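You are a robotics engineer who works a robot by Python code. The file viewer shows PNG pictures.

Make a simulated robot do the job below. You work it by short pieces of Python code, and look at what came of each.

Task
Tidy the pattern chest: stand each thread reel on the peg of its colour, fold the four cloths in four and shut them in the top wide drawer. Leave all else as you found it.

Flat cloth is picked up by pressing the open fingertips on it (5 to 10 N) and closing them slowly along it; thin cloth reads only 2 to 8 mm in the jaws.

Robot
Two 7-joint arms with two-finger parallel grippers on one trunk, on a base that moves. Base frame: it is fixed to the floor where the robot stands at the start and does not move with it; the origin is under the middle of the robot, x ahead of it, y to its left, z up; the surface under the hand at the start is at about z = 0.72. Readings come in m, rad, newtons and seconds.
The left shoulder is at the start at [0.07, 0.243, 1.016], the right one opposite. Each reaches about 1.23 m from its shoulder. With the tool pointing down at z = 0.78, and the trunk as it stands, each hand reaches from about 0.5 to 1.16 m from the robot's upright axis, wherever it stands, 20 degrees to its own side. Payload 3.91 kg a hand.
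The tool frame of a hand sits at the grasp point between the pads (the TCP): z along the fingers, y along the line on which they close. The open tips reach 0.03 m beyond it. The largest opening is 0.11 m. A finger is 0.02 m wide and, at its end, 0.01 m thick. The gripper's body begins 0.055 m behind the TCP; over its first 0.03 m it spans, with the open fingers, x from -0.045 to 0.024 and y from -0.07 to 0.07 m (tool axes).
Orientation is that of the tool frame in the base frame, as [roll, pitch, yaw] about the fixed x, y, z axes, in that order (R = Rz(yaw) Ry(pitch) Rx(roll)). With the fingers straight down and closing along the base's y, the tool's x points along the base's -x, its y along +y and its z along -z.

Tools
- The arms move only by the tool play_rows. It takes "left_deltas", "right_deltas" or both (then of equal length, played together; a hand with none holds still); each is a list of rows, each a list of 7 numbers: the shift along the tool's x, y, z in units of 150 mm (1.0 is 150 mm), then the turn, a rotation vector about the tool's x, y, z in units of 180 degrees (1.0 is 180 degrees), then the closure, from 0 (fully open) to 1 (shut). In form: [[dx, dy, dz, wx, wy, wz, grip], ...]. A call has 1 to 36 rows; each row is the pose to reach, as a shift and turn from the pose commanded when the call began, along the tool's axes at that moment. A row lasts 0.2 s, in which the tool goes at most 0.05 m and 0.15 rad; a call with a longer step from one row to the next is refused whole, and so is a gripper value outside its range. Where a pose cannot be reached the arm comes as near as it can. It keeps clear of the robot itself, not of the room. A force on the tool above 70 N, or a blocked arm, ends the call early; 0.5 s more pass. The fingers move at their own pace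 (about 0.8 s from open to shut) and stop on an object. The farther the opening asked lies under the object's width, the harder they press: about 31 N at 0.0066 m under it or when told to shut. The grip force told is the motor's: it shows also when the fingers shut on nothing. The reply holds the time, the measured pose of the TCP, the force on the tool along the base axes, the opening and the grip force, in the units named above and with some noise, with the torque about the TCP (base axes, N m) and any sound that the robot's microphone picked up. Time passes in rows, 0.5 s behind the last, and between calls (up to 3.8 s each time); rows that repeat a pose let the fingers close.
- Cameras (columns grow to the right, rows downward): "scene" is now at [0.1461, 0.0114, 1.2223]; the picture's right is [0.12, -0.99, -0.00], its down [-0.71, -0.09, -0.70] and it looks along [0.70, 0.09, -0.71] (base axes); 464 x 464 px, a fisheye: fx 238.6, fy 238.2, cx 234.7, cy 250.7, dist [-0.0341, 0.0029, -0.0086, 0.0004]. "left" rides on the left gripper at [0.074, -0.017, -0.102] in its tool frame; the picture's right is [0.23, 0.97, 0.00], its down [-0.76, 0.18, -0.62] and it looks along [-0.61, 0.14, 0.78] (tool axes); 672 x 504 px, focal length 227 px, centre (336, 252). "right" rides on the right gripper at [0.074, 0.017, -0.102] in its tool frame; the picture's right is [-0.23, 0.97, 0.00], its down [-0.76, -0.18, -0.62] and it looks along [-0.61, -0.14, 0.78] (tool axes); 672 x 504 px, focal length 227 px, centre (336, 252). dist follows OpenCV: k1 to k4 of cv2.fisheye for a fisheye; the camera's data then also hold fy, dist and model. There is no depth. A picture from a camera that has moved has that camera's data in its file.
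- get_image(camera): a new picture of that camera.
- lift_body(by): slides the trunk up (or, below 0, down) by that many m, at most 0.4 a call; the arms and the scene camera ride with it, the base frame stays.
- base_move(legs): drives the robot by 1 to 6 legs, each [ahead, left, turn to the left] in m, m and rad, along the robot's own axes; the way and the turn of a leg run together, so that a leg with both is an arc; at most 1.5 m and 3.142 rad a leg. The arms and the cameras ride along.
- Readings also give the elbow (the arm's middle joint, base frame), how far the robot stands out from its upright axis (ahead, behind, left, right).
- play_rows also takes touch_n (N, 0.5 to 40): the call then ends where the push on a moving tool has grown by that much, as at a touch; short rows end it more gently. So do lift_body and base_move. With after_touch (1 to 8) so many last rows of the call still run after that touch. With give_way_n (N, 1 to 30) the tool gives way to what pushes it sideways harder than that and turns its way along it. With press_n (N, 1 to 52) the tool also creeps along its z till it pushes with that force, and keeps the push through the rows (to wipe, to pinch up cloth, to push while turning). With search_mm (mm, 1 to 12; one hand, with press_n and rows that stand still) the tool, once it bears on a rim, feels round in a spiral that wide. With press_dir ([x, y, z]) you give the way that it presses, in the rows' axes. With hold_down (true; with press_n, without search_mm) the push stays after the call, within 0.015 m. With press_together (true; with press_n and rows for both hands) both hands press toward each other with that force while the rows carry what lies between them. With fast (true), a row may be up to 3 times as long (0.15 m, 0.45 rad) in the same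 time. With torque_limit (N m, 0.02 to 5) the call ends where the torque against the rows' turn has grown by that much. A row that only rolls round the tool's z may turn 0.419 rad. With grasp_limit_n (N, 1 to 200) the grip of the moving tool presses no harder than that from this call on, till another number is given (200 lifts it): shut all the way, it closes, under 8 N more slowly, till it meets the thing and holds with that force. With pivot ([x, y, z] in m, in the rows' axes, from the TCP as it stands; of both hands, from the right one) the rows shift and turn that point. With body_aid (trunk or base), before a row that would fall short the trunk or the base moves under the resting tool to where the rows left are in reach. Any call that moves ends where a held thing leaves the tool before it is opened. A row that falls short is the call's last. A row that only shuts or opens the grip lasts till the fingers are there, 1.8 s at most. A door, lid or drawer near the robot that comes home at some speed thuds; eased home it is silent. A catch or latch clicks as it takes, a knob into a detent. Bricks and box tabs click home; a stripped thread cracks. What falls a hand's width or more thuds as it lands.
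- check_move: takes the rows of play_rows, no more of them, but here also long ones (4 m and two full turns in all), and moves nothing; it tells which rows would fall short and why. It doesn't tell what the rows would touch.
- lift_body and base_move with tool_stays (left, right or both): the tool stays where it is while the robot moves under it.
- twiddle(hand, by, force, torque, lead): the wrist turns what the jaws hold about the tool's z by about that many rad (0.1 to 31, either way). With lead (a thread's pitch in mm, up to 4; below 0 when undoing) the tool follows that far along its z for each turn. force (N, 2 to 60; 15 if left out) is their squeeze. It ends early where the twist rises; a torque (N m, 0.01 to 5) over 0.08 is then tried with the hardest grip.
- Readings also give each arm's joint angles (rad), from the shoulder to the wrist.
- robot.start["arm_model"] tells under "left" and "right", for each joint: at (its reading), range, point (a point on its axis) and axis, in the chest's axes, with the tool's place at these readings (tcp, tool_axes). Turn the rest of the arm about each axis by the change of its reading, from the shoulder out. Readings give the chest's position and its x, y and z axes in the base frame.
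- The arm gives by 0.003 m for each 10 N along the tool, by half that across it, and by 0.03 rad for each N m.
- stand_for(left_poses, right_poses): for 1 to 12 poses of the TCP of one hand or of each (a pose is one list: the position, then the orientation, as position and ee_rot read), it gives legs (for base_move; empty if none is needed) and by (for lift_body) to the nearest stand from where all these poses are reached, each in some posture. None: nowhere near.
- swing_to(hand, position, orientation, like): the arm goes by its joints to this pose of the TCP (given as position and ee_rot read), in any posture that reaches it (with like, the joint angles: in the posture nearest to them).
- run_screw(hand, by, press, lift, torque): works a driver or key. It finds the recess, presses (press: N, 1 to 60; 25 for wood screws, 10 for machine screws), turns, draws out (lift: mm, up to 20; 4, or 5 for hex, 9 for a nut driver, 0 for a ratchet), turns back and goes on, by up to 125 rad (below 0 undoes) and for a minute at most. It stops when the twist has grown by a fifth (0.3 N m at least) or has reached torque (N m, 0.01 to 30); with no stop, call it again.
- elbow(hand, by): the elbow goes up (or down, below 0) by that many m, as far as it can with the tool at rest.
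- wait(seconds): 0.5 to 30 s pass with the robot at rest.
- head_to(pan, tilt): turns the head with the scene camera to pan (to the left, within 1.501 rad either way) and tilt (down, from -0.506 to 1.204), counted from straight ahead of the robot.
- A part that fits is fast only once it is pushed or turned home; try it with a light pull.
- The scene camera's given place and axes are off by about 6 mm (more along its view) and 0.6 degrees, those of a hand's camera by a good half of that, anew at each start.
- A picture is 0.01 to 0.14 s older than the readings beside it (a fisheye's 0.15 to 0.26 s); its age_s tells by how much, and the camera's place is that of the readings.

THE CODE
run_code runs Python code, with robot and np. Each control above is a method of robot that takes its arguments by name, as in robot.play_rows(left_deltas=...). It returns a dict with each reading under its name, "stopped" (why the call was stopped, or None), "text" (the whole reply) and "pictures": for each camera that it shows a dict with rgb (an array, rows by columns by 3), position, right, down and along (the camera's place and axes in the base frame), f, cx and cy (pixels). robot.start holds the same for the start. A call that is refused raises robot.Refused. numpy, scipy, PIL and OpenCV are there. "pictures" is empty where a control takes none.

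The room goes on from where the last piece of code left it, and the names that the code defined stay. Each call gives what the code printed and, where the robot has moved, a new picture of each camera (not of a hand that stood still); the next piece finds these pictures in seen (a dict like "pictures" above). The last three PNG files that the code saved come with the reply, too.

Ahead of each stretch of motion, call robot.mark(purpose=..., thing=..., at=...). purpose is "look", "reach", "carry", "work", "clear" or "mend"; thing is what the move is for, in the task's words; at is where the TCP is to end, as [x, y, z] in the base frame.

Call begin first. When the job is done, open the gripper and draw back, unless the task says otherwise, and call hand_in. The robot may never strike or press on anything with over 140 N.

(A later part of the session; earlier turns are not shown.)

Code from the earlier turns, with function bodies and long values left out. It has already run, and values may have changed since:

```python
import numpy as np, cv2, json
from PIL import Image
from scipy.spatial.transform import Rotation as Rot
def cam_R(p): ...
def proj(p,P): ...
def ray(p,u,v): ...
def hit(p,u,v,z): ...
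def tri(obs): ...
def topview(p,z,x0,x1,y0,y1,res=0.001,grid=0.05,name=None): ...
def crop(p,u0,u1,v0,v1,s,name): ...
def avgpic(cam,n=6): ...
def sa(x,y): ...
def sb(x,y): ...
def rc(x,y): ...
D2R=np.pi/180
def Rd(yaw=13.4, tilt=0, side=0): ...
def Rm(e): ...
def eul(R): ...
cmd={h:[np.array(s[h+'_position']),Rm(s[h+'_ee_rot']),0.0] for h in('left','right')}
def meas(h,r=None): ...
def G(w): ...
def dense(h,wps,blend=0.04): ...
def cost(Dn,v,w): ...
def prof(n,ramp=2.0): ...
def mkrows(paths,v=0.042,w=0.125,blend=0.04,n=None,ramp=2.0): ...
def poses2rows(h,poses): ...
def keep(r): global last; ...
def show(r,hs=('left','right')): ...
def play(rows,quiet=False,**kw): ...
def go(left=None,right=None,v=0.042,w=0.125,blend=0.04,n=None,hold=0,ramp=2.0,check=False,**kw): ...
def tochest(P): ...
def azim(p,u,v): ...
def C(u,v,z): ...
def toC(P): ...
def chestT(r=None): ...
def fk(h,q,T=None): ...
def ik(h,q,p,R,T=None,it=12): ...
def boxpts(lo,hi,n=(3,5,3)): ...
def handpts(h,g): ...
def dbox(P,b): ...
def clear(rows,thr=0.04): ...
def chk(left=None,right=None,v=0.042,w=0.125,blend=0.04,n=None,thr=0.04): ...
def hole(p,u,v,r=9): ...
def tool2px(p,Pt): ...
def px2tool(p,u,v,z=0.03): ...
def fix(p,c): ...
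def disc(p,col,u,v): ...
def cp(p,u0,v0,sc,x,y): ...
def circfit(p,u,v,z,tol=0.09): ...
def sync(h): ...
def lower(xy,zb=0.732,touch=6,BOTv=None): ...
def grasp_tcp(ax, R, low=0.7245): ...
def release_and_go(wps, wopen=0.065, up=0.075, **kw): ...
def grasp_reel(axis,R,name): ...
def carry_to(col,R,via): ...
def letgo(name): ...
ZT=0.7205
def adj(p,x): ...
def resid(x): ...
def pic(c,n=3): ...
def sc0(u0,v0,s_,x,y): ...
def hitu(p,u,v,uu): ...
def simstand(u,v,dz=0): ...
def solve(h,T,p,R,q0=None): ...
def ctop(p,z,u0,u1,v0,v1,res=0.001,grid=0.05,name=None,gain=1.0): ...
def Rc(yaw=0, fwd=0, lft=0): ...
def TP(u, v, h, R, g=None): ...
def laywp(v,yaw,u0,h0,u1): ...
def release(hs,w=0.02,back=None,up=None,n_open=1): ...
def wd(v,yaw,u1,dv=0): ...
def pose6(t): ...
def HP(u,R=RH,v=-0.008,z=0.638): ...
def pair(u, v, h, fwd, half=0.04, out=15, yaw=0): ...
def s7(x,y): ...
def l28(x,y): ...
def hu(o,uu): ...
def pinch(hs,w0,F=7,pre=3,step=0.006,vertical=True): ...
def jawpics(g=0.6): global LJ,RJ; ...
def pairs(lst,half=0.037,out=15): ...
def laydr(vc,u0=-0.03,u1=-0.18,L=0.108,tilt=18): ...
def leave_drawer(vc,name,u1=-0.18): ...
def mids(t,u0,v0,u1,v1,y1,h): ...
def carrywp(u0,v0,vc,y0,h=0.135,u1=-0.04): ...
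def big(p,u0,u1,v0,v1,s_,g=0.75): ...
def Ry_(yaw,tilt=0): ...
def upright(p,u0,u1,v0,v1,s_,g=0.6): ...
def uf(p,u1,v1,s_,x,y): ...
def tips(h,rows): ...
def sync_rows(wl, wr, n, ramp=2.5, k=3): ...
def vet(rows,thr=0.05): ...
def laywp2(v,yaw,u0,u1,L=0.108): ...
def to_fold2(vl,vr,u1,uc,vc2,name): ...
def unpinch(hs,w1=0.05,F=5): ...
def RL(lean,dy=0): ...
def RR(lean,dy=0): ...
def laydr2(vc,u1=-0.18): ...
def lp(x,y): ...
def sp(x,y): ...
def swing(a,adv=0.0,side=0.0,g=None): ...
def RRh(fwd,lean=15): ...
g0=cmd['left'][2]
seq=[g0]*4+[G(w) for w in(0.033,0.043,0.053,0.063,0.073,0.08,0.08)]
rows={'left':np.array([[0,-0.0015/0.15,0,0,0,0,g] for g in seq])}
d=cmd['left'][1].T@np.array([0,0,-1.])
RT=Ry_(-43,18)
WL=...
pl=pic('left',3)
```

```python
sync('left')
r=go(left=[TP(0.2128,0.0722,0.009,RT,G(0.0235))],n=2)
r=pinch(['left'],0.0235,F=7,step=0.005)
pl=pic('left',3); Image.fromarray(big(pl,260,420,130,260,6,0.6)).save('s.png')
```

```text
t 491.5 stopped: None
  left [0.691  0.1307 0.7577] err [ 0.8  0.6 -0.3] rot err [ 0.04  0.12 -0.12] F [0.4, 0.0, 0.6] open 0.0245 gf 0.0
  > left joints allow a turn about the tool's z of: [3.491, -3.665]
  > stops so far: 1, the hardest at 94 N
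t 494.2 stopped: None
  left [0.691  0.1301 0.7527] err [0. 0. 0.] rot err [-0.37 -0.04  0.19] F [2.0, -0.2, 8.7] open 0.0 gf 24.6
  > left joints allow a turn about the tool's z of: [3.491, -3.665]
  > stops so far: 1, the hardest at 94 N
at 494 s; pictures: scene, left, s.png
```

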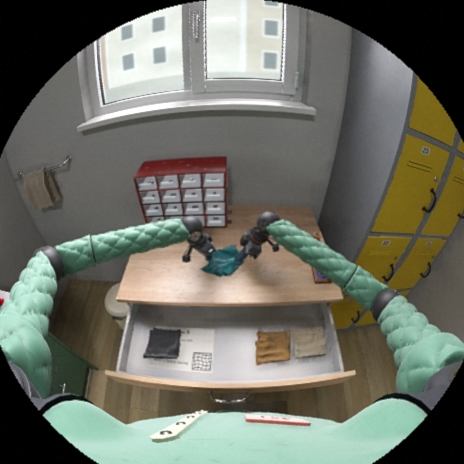

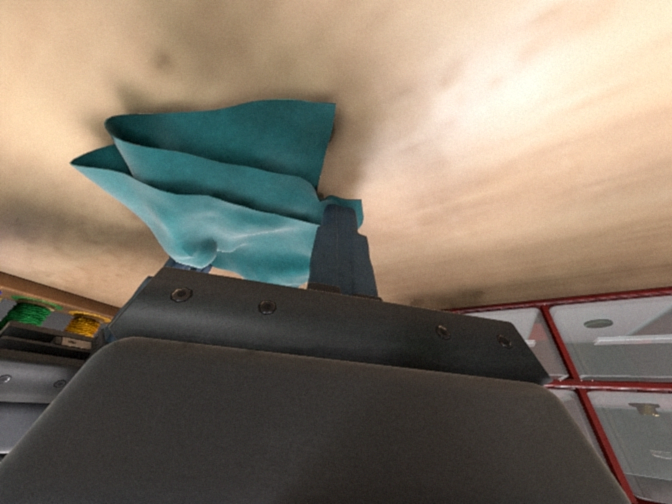

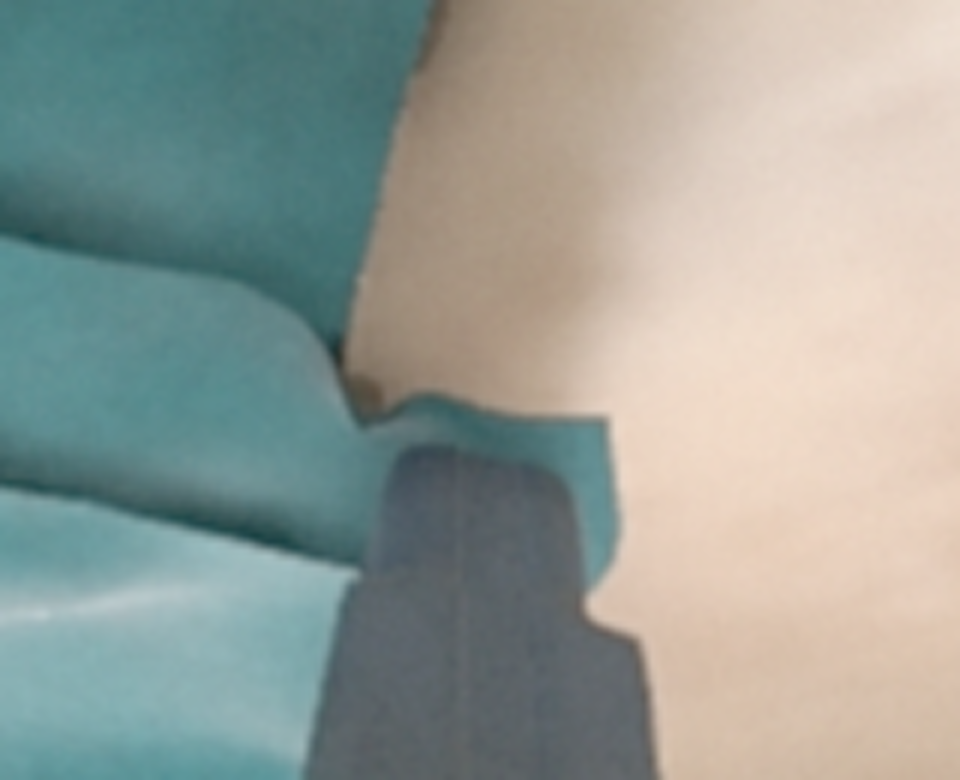

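```python
ps=pic('scene',5)
a=ctop(pl,ZT+0.003,0.08,0.26,-0.04,0.14,res=0.00025,grid=0.02,gain=1.6); b=ctop(ps,ZT+0.003,0.08,0.26,-0.04,0.14,res=0.00025,grid=0.02,gain=1.3)
Image.fromarray(np.hstack([a,b])).save('t.png')
print(toC(pl['position']))
```

```text
[0.11891915 0.1346488  0.82689052]
at 494 s; pictures: t.png
```

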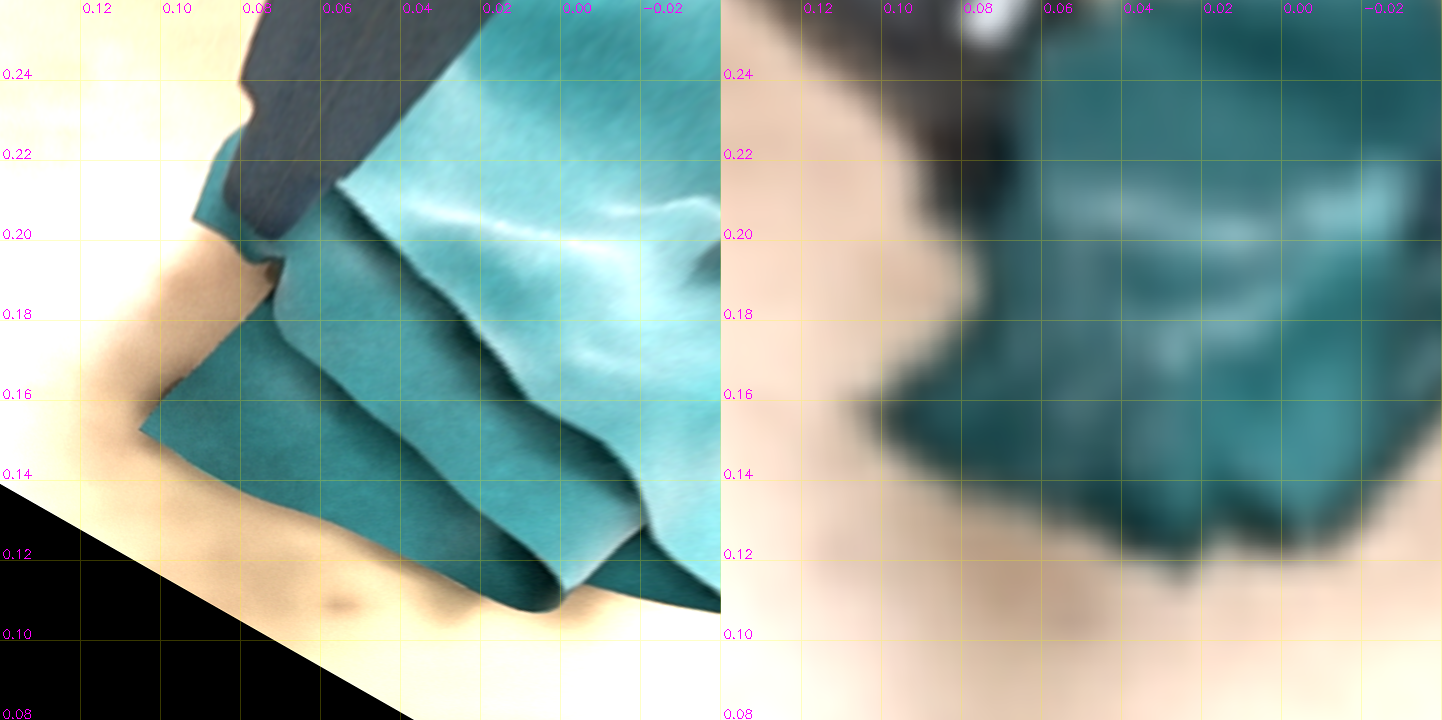

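```python
sync('left'); RT=Ry_(-25,16)
WL=[TP(0.208,0.075,0.03,Ry_(-41,18),G(0.005)),TP(0.165,0.072,0.034,Ry_(-28,16),G(0.032)),TP(0.158,0.0695,0.011,RT,G(0.032))]
chk(left=WL,v=0.025,blend=0.012,thr=0.04)
r=go(left=WL,v=0.025,blend=0.012)
pl=pic('left',3)
ctop(pl,ZT+0.002,0.10,0.22,0.0,0.12,res=0.00015,grid=0.01,gain=1.6,name='t.png')
R=cmd['left'][1]; p=meas('left')[0]
for sg in(1,-1): print([toC(p+R@np.array([0.01,sg*y,0.03])).round(4).tolist() for y in(0.016,0.026)])
```

```text
6 rows: every row is in reach
   left end q [ 1.07  0.67 -1.52  1.77  0.93 -1.19  0.75] elbow [0.256 0.485 1.046]
  close: {('left', 'fing', 'chest'): (0.006, 0)}
t 495.9 stopped: None
  left [0.6372 0.1117 0.7572] err [-0.3 -0.2 -3.1] rot err [ 0.39  0.34 -0.04] F [0.4, 0.1, 0.4] open 0.033 gf 0.0
  > left joints allow a turn about the tool's z of: [4.189, -3.142]
  > stops so far: 1, the hardest at 94 N
[[0.1557, 0.0879, 0.7256], [0.1599, 0.097, 0.7256]]
[[0.1422, 0.0589, 0.7256], [0.138, 0.0499, 0.7256]]
at 496 s; pictures: scene, left, t.png
```

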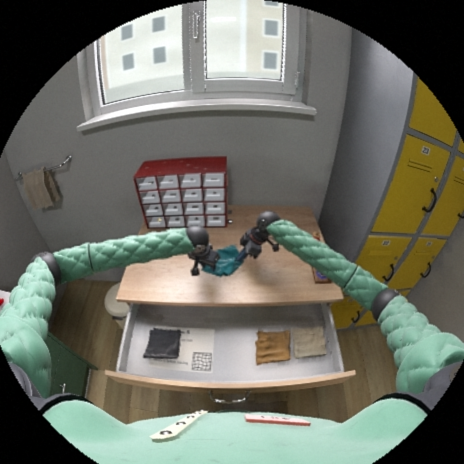

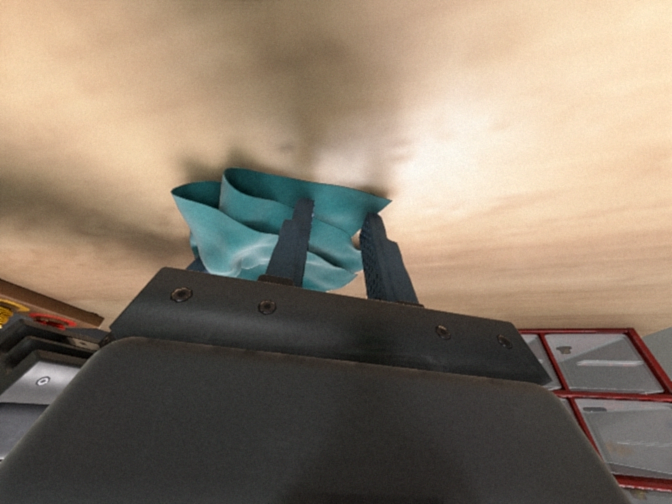

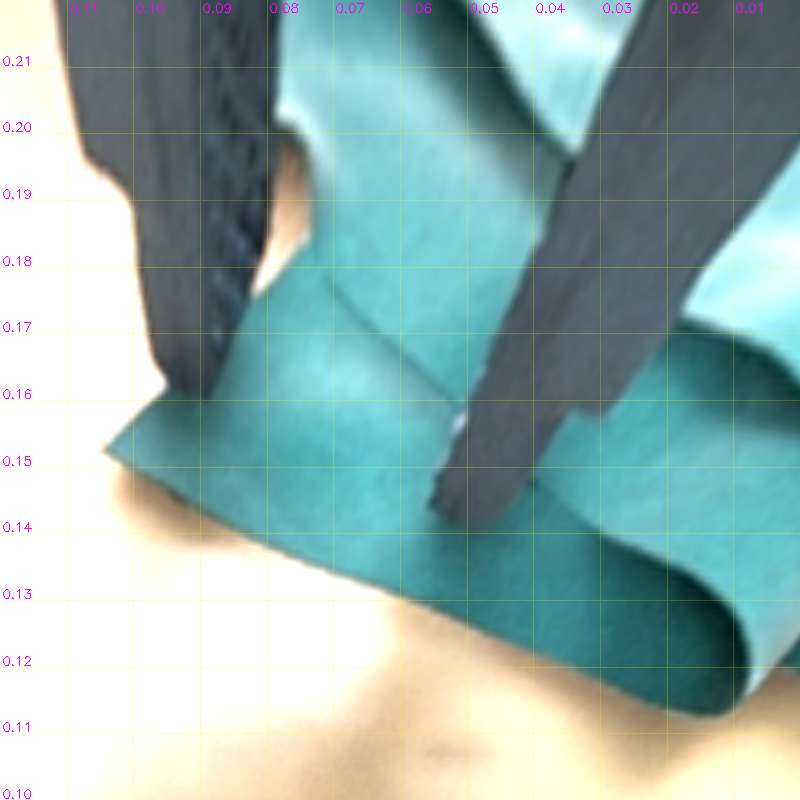

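```python
r=pinch(['left'],0.033,F=7,step=0.005,pre=4)
pl=pic('left',3); Image.fromarray(big(pl,260,420,130,260,6,0.6)).save('s.png')
```

```text
t 503.9 stopped: None
  left [0.6371 0.1113 0.753 ] err [0. 0. 0.] rot err [ 0.39  0.11 -0.31] F [-0.4, -0.6, 6.9] open 0.0034 gf 2.8
  > left joints allow a turn about the tool's z of: [4.189, -3.316]
  > stops so far: 1, the hardest at 94 N
at 504 s; pictures: scene, left, s.png
```

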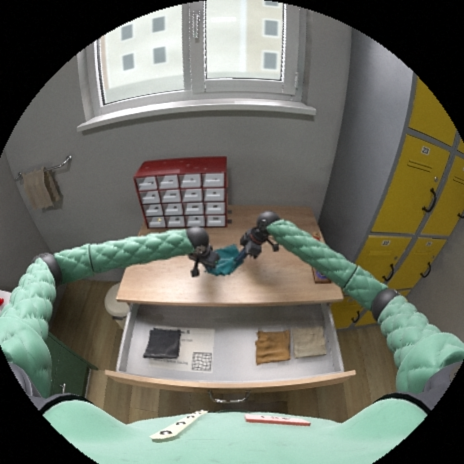

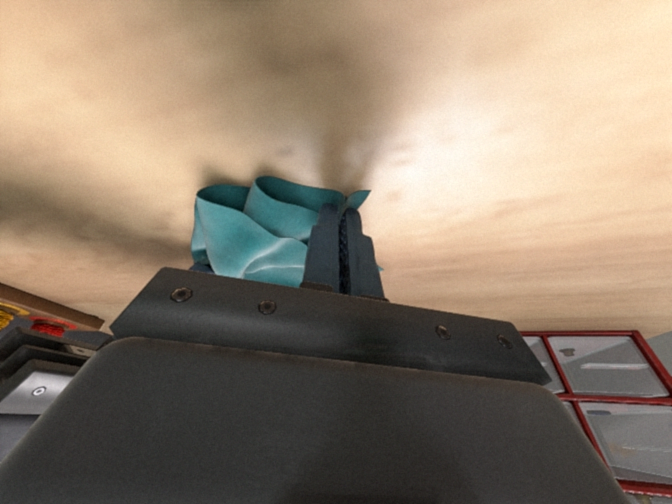

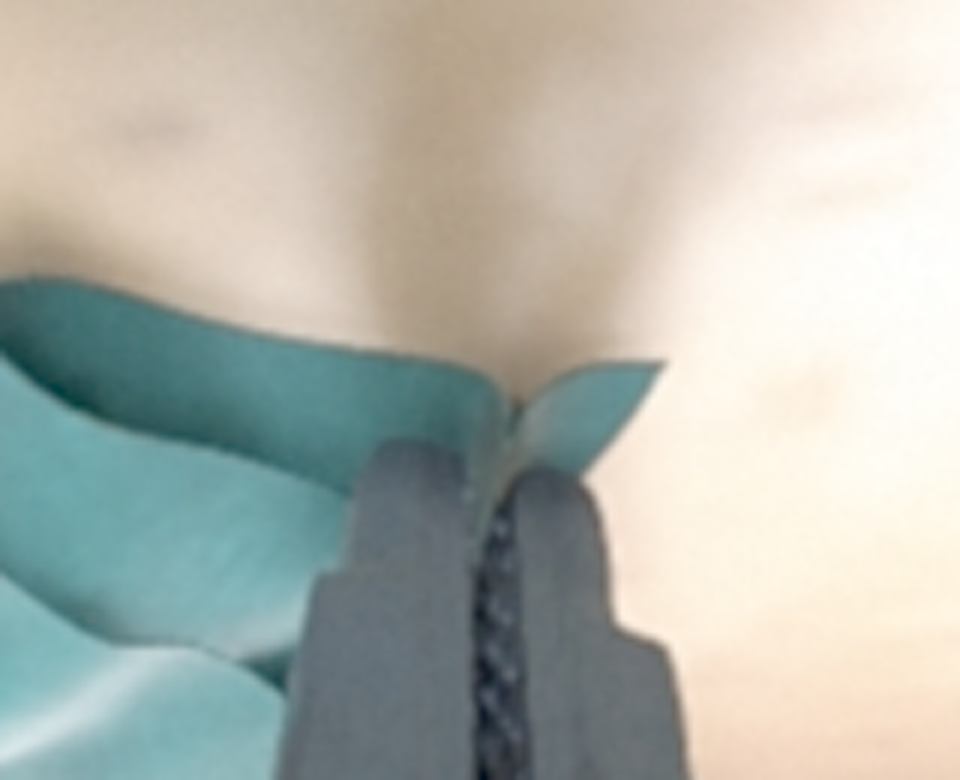

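```python
for h in('left','right'): sync(h)
WL=[TP(0.158,0.072,0.03,Ry_(-25,16)),TP(0.17,0.06,0.15,Ry_(-22,14)),TP(0.24,-0.05,0.32,Ry_(-16,12)),TP(0.37,-0.22,0.37,Ry_(-10,12))]
WR=[TP(0.195,-0.085,0.05,RRh(0,28),G(0.025)),TP(0.15,-0.19,0.10,Ry_(75,22),G(0.03)),TP(0.08,-0.27,0.12,Ry_(58,17),G(0.03)),TP(0.04,-0.30,0.12,Ry_(45,15),G(0.03))]
rows=sync_rows(WL,WR,22); vet(rows,0.06)
```

```text
every row is in reach
   left end q [ 1.51 -0.02 -1.35  0.96  1.25 -1.57  0.78] elbow [0.479 0.177 1.238]
   right end q [ 0.58  1.01 -0.82  2.12  1.07 -1.42  0.11] elbow [ 0.344 -0.761  1.013]
  close: {('left', 'fing', 'chest'): (0.003, 0), ('right', 'fing', 'chest'): (0.014, 0), ('L-R', 'body', 'body'): (0.053, 0)}
  tip spacing [0.129 0.144 0.166 0.189 0.214 0.239 0.259 0.274 0.287 0.299 0.31  0.321
 0.331 0.34  0.349 0.359 0.37  0.382 0.396 0.41  0.419 0.422]
at 504 s; pictures: scene
```

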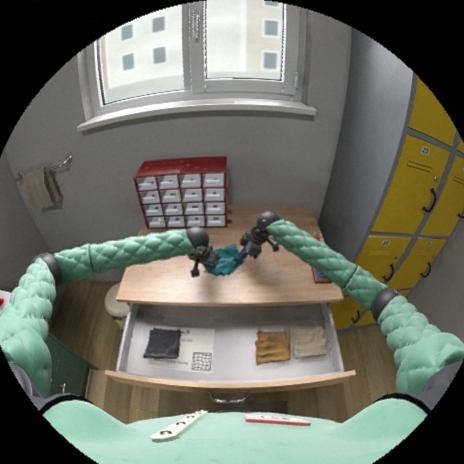

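```python
robot.mark(purpose="mend",thing="teal cloth",at=WL[-1][0].round(4).tolist())
release(['right'],0.022)
sync('left')
rows=sync_rows(WL,WR,24)
r=play(rows)
ps=pic('scene',3); Image.fromarray(big(ps,220,340,150,280,7,0.6)).save('s.png')
```

```text
t 511.0 stopped: None
  left [ 0.914  -0.1203  1.1171] err [ 1.3  2.3 -2.7] rot err [ 0.09  0.03 -0.08] F [0.1, -0.1, 0.6] open 0.0021 gf 30.8
  right [ 0.6136 -0.2836  0.869 ] err [ 1.2 -0.4 -0.5] rot err [ 0.07 -0.02  0.2 ] F [-0.2, -0.4, -0.1] open 0.0291 gf 0.1
  > left joints allow a turn about the tool's z of: [3.665, -2.269]
  > right joints allow a turn about the tool's z of: [3.316, -3.142]
  > stops so far: 1, the hardest at 94 N
at 512 s; pictures: scene, right, left, s.png
```

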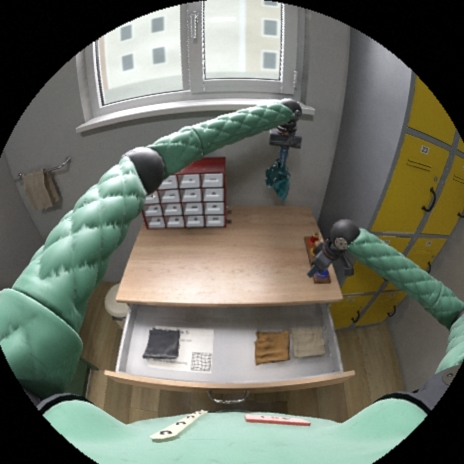

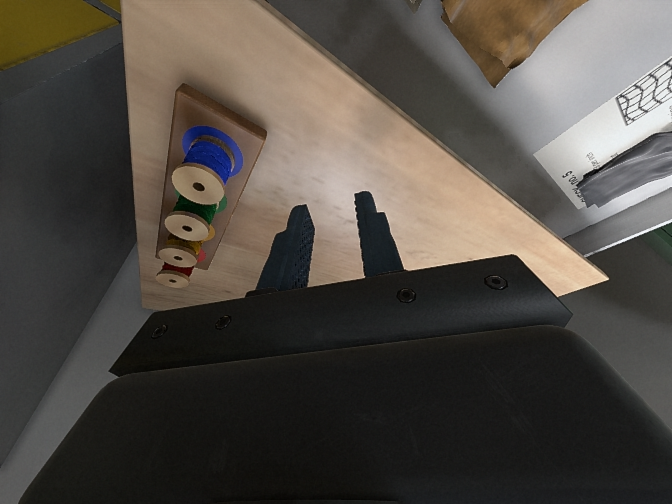

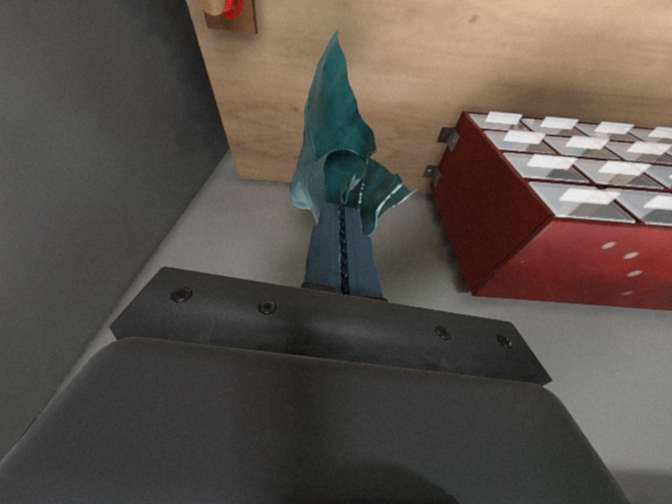

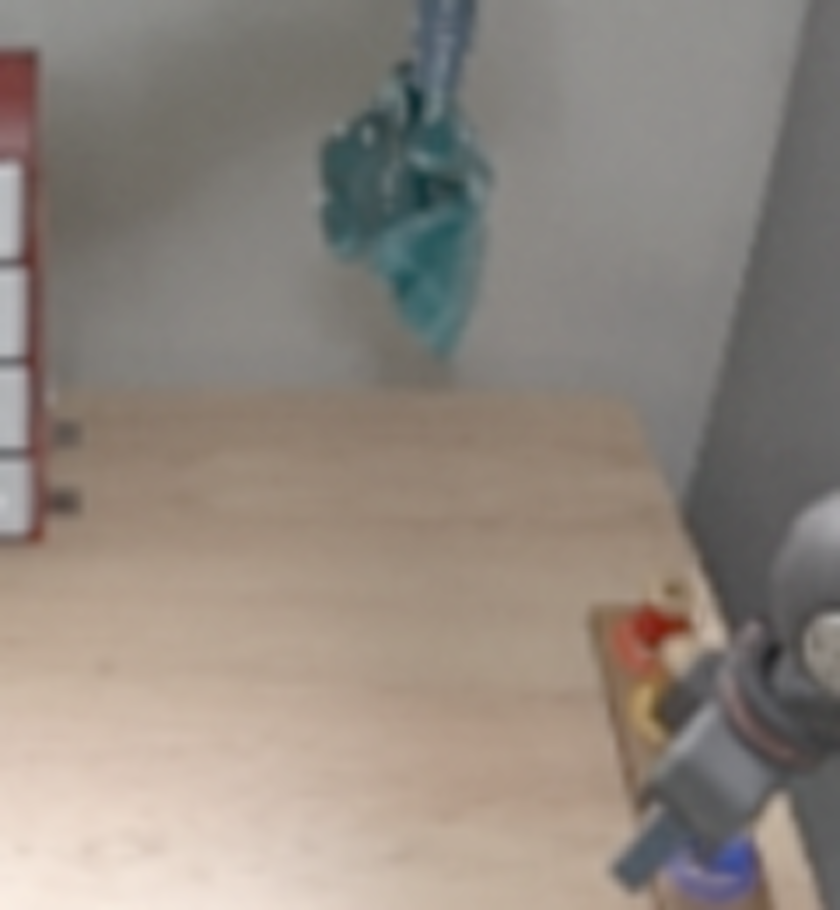

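```python
pl=pic('left',5); ps=pic('scene',8)
Image.fromarray(big(pl,270,430,20,250,5,0.55)).save('t.png')
Image.fromarray(big(ps,255,305,150,210,16,0.55)).save('s.png')
X,e=tri([(pl,337,30),(ps,220+443/7,150+358/7)]); print('low corner',toC(X).round(3),e)
X,e=tri([(pl,416,190),(ps,220+322/7,150+155/7)]); print('left tip',toC(X).round(3),e)
print(toC(cmd['left'][0]+0.03*cmd['left'][1][:,2]))
```

```text
low corner [ 0.296 -0.226  0.953] [[3.2, 1.1], [0.7, 0.1]]
left tip [ 0.375 -0.157  1.039] [[-2.6, -3.0], [-0.6, -0.6]]
[ 0.37   -0.22    1.0905]
at 513 s; pictures: t.png, s.png
```

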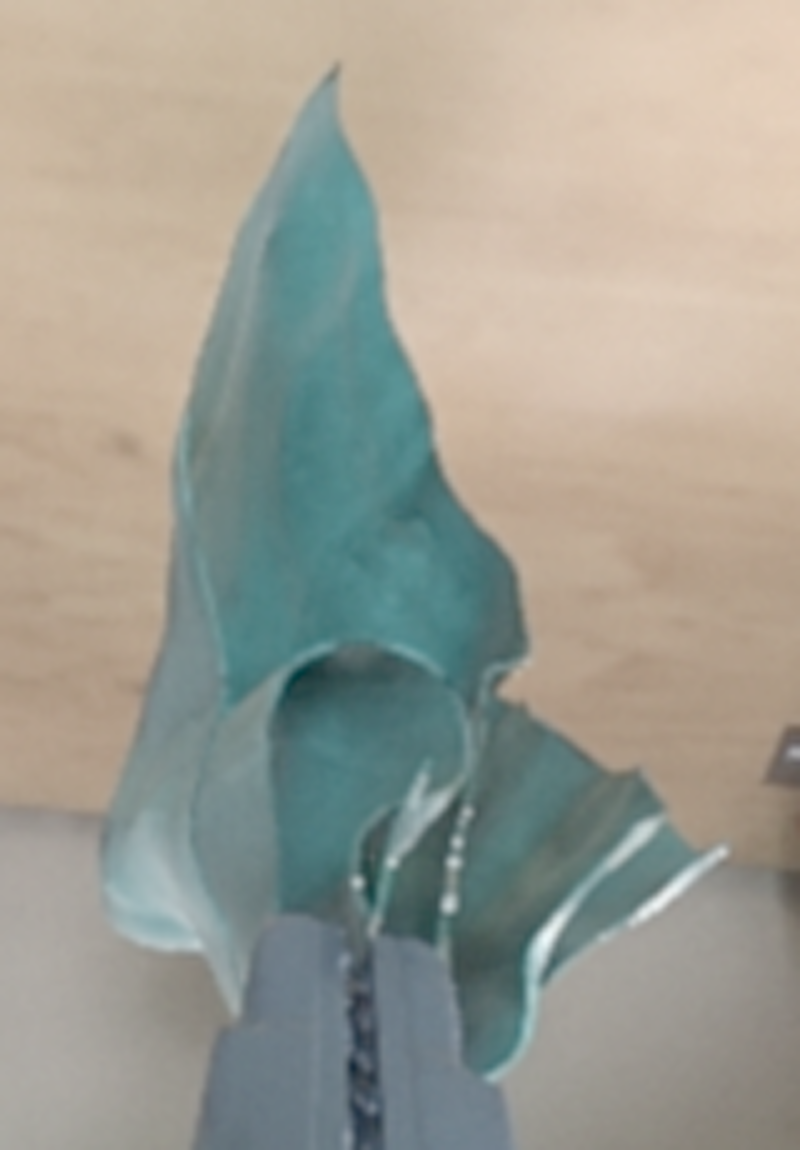

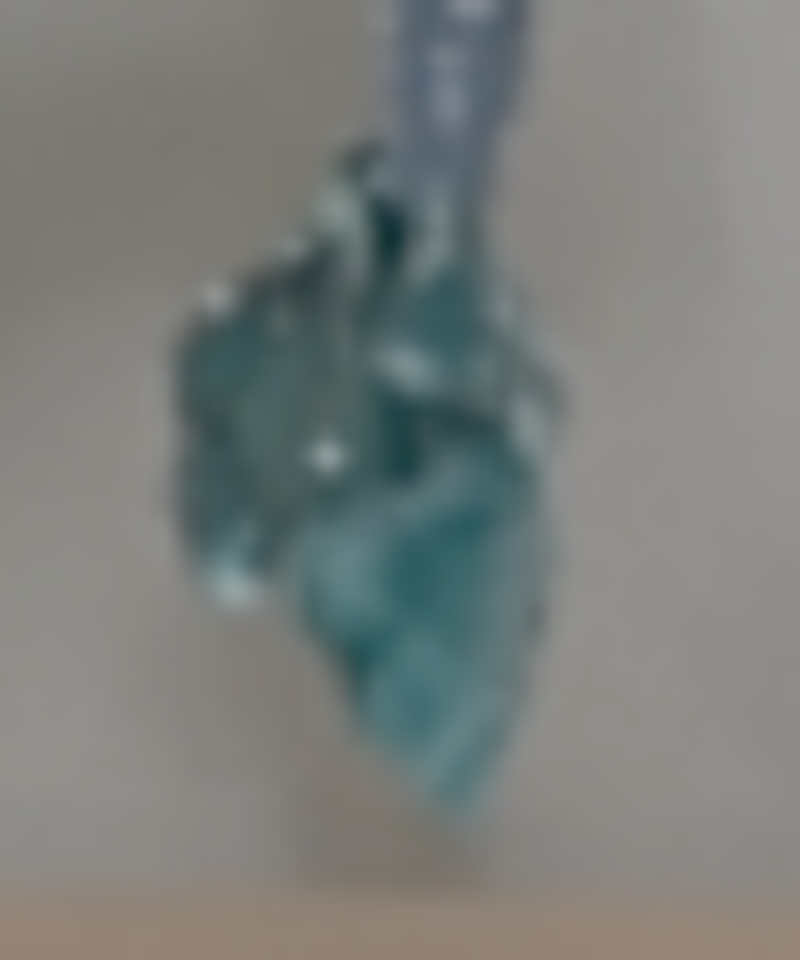

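```python
sync('right'); RG=Ry_(0,60); PG=C(0.31,-0.225,0.979)
def at(P,R,back,g=None): return (P-R[:,2]*(0.03+back),R,g)
WR=[TP(0.10,-0.27,0.21,Ry_(22,38),G(0.05)),at(PG,RG,0.06,G(0.06))]
chk(right=WR,thr=0.08)
chk(right=WR+[at(PG,RG,-0.018)],thr=0.08)
```

```text
11 rows: every row is in reach
   right end q [ 0.66  0.65 -0.71  2.03  0.19 -1.31  0.85] elbow [ 0.417 -0.609  0.926]
  close: {('right', 'fing', 'pegs'): (0.074, 0)}
13 rows: every row is in reach
   right end q [ 0.69  0.59 -0.73  1.84  0.17 -1.19  0.82] elbow [ 0.431 -0.578  0.921]
  close: {('right', 'fing', 'pegs'): (0.073, 0)}
at 513 s; pictures: scene
```

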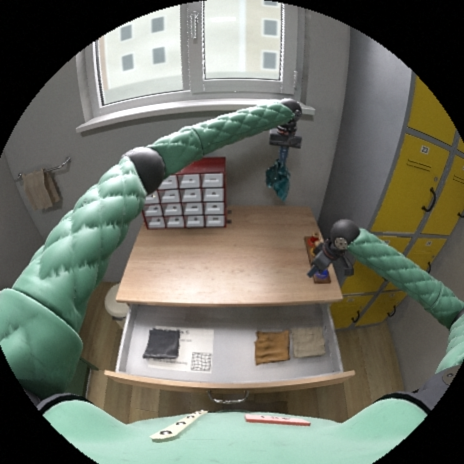

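```python
robot.mark(purpose="mend",thing="teal cloth",at=at(PG,RG,-0.018)[0].round(4).tolist())
r=go(right=WR)
pl=pic('left',3); pr=pic('right',3)
Image.fromarray(np.hstack([big(pl,260,420,0,200,4,0.55),big(pr,250,430,90,290,4,0.55)])).save('t.png')
print(proj(pr,PG),proj(pl,PG))
```

```text
t 515.4 stopped: None
  right [ 0.7857 -0.1597  1.0234] err [-0.2 -0.6 -0.6] rot err [-0.38  0.04 -0.01] F [-0.3, -0.2, -0.2] open 0.0605 gf 0.1
  > right joints allow a turn about the tool's z of: [2.443, -5.061]
  > stops so far: 1, the hardest at 94 N
[335.2855019 177.7947209] [339.45062454  62.5456641 ]
at 515 s; pictures: scene, right, t.png
```

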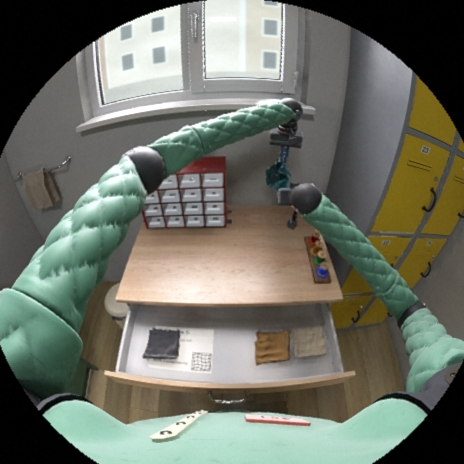

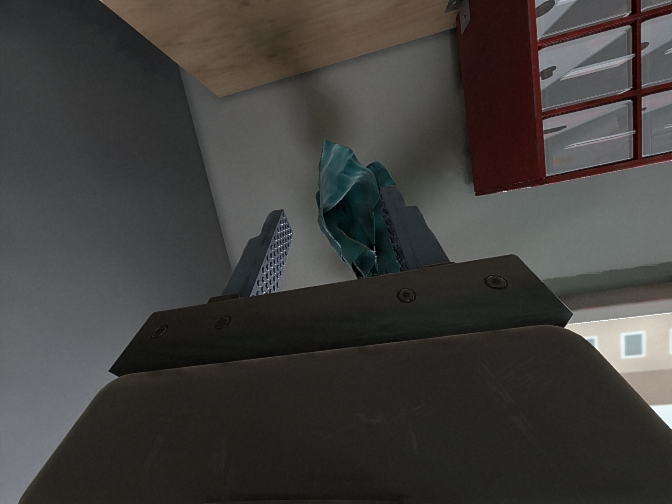

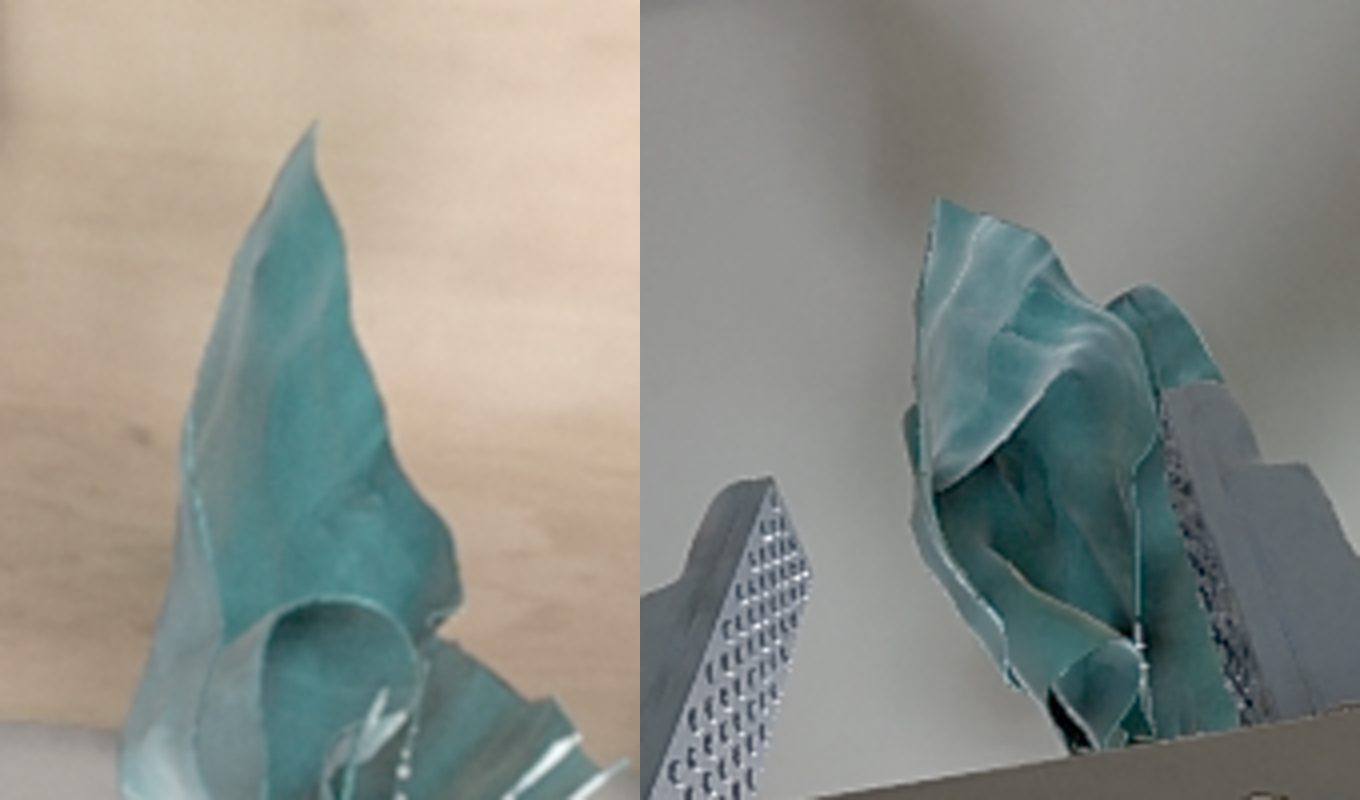

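```python
Lp=lambda x,y:(260+x/4,y/4); Rp=lambda x,y:(250+(x-640)/4,90+y/4)
X,e=tri([(pl,*Lp(317,121)),(pr,*Rp(938,199))]); print('tip',toC(X).round(4),e); TIP=X
def curve3d(lpts,rpts):
    # for each left point find the best match on the right polyline
    R_=np.array([Rp(*p) for p in rpts]); t=np.linspace(0,len(R_)-1,200); Rd_=np.c_[np.interp(t,range(len(R_)),R_[:,0]),np.interp(t,range(len(R_)),R_[:,1])]
    out=[]
    for p in lpts:
        best=min(((np.abs(np.array(ee)).sum(),tuple(XX)) for XX,ee in (tri([(pl,*Lp(*p)),(pr,*q)]) for q in Rd_)))
        out.append((toC(np.array(best[1])).round(3).tolist(),round(best[0],1)))
    return out
print('right edge',curve3d([(290,165),(250,230),(215,320),(195,400)],[(938,199),(925,260),(918,330),(922,420),(930,480),(935,520)]))
print('left edge',curve3d([(320,170),(343,230),(352,310),(385,420),(450,530)],[(938,199),(990,215),(1040,238),(1080,290),(1130,330),(1158,420),(1140,470)]))
```

```text
tip [ 0.2951 -0.2268  0.9517] [[0.4, 0.1], [-0.4, 0.1]]
right edge [([0.301, -0.232, 0.96], np.float64(0.0)), ([0.308, -0.238, 0.978], np.float64(0.0)), ([0.317, -0.242, 1.002], np.float64(0.0)), ([0.327, -0.245, 1.012], np.float64(0.3))]
left edge [([0.302, -0.226, 0.95], np.float64(0.0)), ([0.312, -0.22, 0.95], np.float64(0.0)), ([0.326, -0.217, 0.948], np.float64(0.0)), ([0.346, -0.207, 0.952], np.float64(0.0)), ([0.362, -0.19, 0.972], np.float64(0.1))]
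at 515 s; pictures: none, as the robot has not moved
```

```python
sync('right'); RG=Rot.from_euler('z',8*D2R).as_matrix()@Ry_(0,66); PG=C(0.326,-0.226,0.958)
WR=[at(PG,RG,0.035,G(0.055)),at(PG,RG,0.0,G(0.05))]
chk(right=WR,v=0.025,thr=0.08)
r=go(right=WR,v=0.025,blend=0.02)
r=play({'right':np.array([np.r_[np.zeros(6),g] for g in(G(0.03),G(0.012),1,1,1)])})
pl=pic('left',2); pr=pic('right',2)
Image.fromarray(np.hstack([big(pl,260,420,0,200,4,0.55),big(pr,250,430,110,310,4,0.55)])).save('t.png')
```

```text
6 rows: every row is in reach
   right end q [ 0.65  0.64 -0.73  1.85  0.18 -0.96  0.77] elbow [ 0.412 -0.607  0.918]
  close: {}
t 517.0 stopped: None
  right [ 0.8521 -0.148   0.9703] err [0.1 0.3 0.1] rot err [ 0.28  0.1  -0.42] F [-0.3, -0.5, -0.2] open 0.0506 gf 0.1
  > right joints allow a turn about the tool's z of: [2.443, -5.236]
  > stops so far: 1, the hardest at 94 N
t 519.1 stopped: None
  right [ 0.8524 -0.1479  0.9708] err [0.4 0.4 0.6] rot err [ 0.19  0.19 -0.13] F [-0.4, 0.1, 0.0] open 0.0018 gf 30.7
  > right joints allow a turn about the tool's z of: [2.443, -5.236]
  > stops so far: 1, the hardest at 94 N
at 519 s; pictures: scene, right, t.png
```

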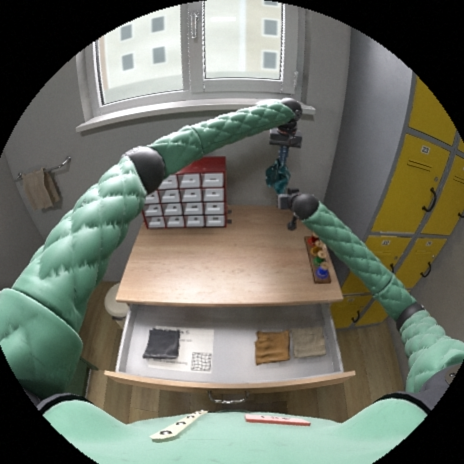

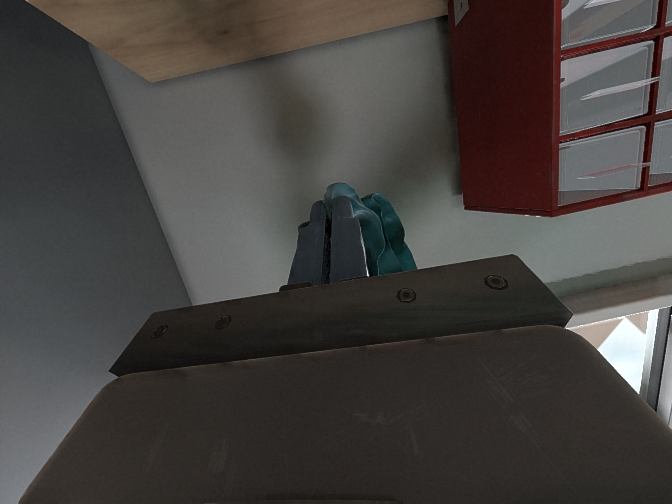

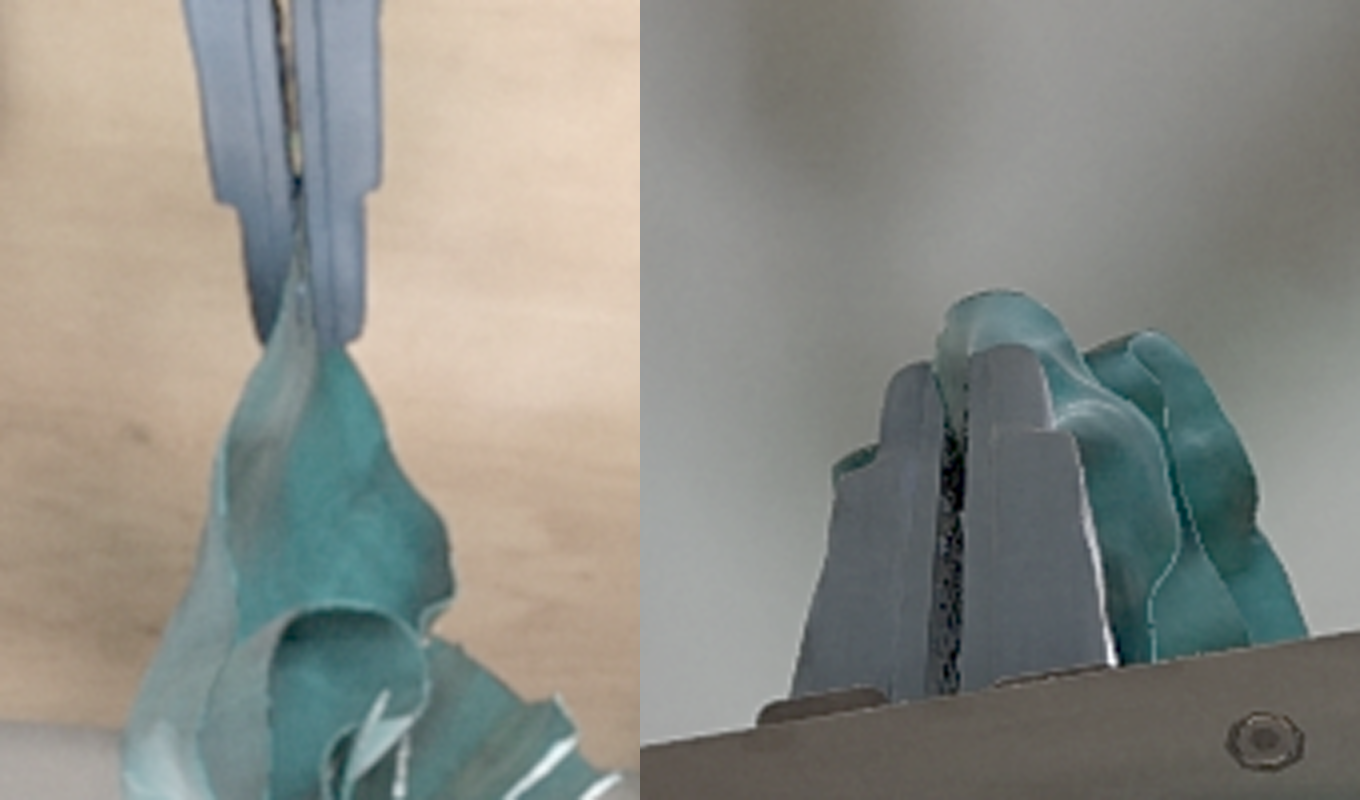

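```python
for h in('left','right'): sync(h)
WL=[TP(0.36,-0.11,0.33,Ry_(-35,16),1.0)]
WR=[TP(0.29,-0.215,0.31,Ry_(35,45))]
rows=sync_rows(WL,WR,10); vet(rows,0.06)
print(max(np.linalg.norm(np.diff(np.vstack([np.zeros(7),q]),axis=0)[:,3:6],axis=1).max()*np.pi for q in rows.values()))
chk(left=WL+[TP(0.25,0.02,0.28,Ry_(-75,30))],right=WR+[TP(0.25,-0.21,0.44,Rc(90,0,15))],thr=0.06)
```

```text
every row is in reach
   left end q [ 1.43  0.25 -1.33  1.26  1.28 -1.46  0.36] elbow [0.438 0.313 1.196]
   right end q [ 0.94  0.78 -0.85  1.83  1.02 -1.13  0.22] elbow [ 0.472 -0.651  1.039]
  close: {('L-R', 'body', 'body'): (0.059, 7)}
  tip spacing [0.135 0.129 0.119 0.113 0.11  0.11  0.113 0.12  0.126 0.128]
0.07844111835141732
16 rows: every row is in reach
   left end q [ 1.23  0.64 -1.22  1.66  1.5  -1.23 -0.37] elbow [0.3   0.481 1.123]
   right end q [ 1.34  0.66 -1.01  1.58  1.56 -1.79 -0.69] elbow [ 0.556 -0.578  1.177]
  close: {('L-R', 'body', 'body'): (0.057, 4)}
at 519 s; pictures: scene
```

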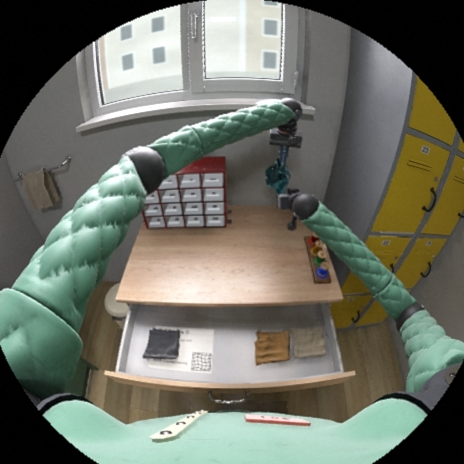

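```python
robot.mark(purpose="mend",thing="teal cloth",at=TP(0.25,-0.21,0.44,Rc(90,0,15))[0].round(4).tolist())
r=play(rows)
release(['left'],0.03)
WL=[TP(0.32,-0.06,0.34,Ry_(-50,22),G(0.04)),TP(0.24,0.03,0.30,Ry_(-85,35),G(0.055))]
WR=[TP(0.275,-0.215,0.37,Ry_(55,32)),TP(0.25,-0.21,0.44,Rc(90,0,15))]
rows=sync_rows(WL,WR,13); vet(rows,0.05)
r=play(rows)
robot.wait(seconds=1.0)
ps=pic('scene',5); pl=pic('left',3); pr=pic('right',2)
Image.fromarray(big(ps,225,335,150,270,8,0.55)).save('s.png')
Image.fromarray(np.hstack([big(pl,200,480,60,300,2.5,0.55),big(pr,200,480,40,280,2.5,0.55)])).save('t.png')
```

```text
t 521.8 stopped: None
  left [ 0.8761 -0.0147  1.0786] err [ 0.1 -0.2 -0.7] rot err [-0.18  0.09 -0.15] F [0.0, 0.1, 0.4] open 0.0021 gf 31.6
  right [ 0.8254 -0.152   1.051 ] err [-0.4 -0.2 -0.7] rot err [-0.17 -0.15  0.17] F [-0.1, -0.2, -0.4] open 0.0018 gf 30.5
  > left joints allow a turn about the tool's z of: [3.316, -3.142]
  > right joints allow a turn about the tool's z of: [3.665, -3.491]
  > stops so far: 1, the hardest at 94 N
every row is in reach
   left end q [ 1.2   0.66 -1.16  1.66  1.63 -1.25 -0.6 ] elbow [0.288 0.49  1.114]
   right end q [ 1.32  0.66 -0.98  1.58  1.54 -1.81 -0.69] elbow [ 0.556 -0.574  1.169]
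  close: {}
  tip spacing [0.129 0.132 0.14  0.15  0.161 0.174 0.188 0.204 0.222 0.241 0.261 0.274
 0.278]
t 526.5 stopped: None
  left [0.7292 0.1078 1.0449] err [ 0.1  0.7 -0.2] rot err [-0.22  0.1   0.17] F [0.2, -0.3, 0.8] open 0.0531 gf 0.0
  right [ 0.8003 -0.1477  1.1889] err [-1.4  0.2 -0.6] rot err [-0.11 -0.    0.  ] F [-0.8, -0.4, 0.2] open 0.0018 gf 30.3
  > left joints allow a turn about the tool's z of: [2.269, -3.491]
  > right joints allow a turn about the tool's z of: [3.665, -2.269]
  > stops so far: 1, the hardest at 94 N
at 529 s; pictures: scene, right, left, s.png, t.png
```

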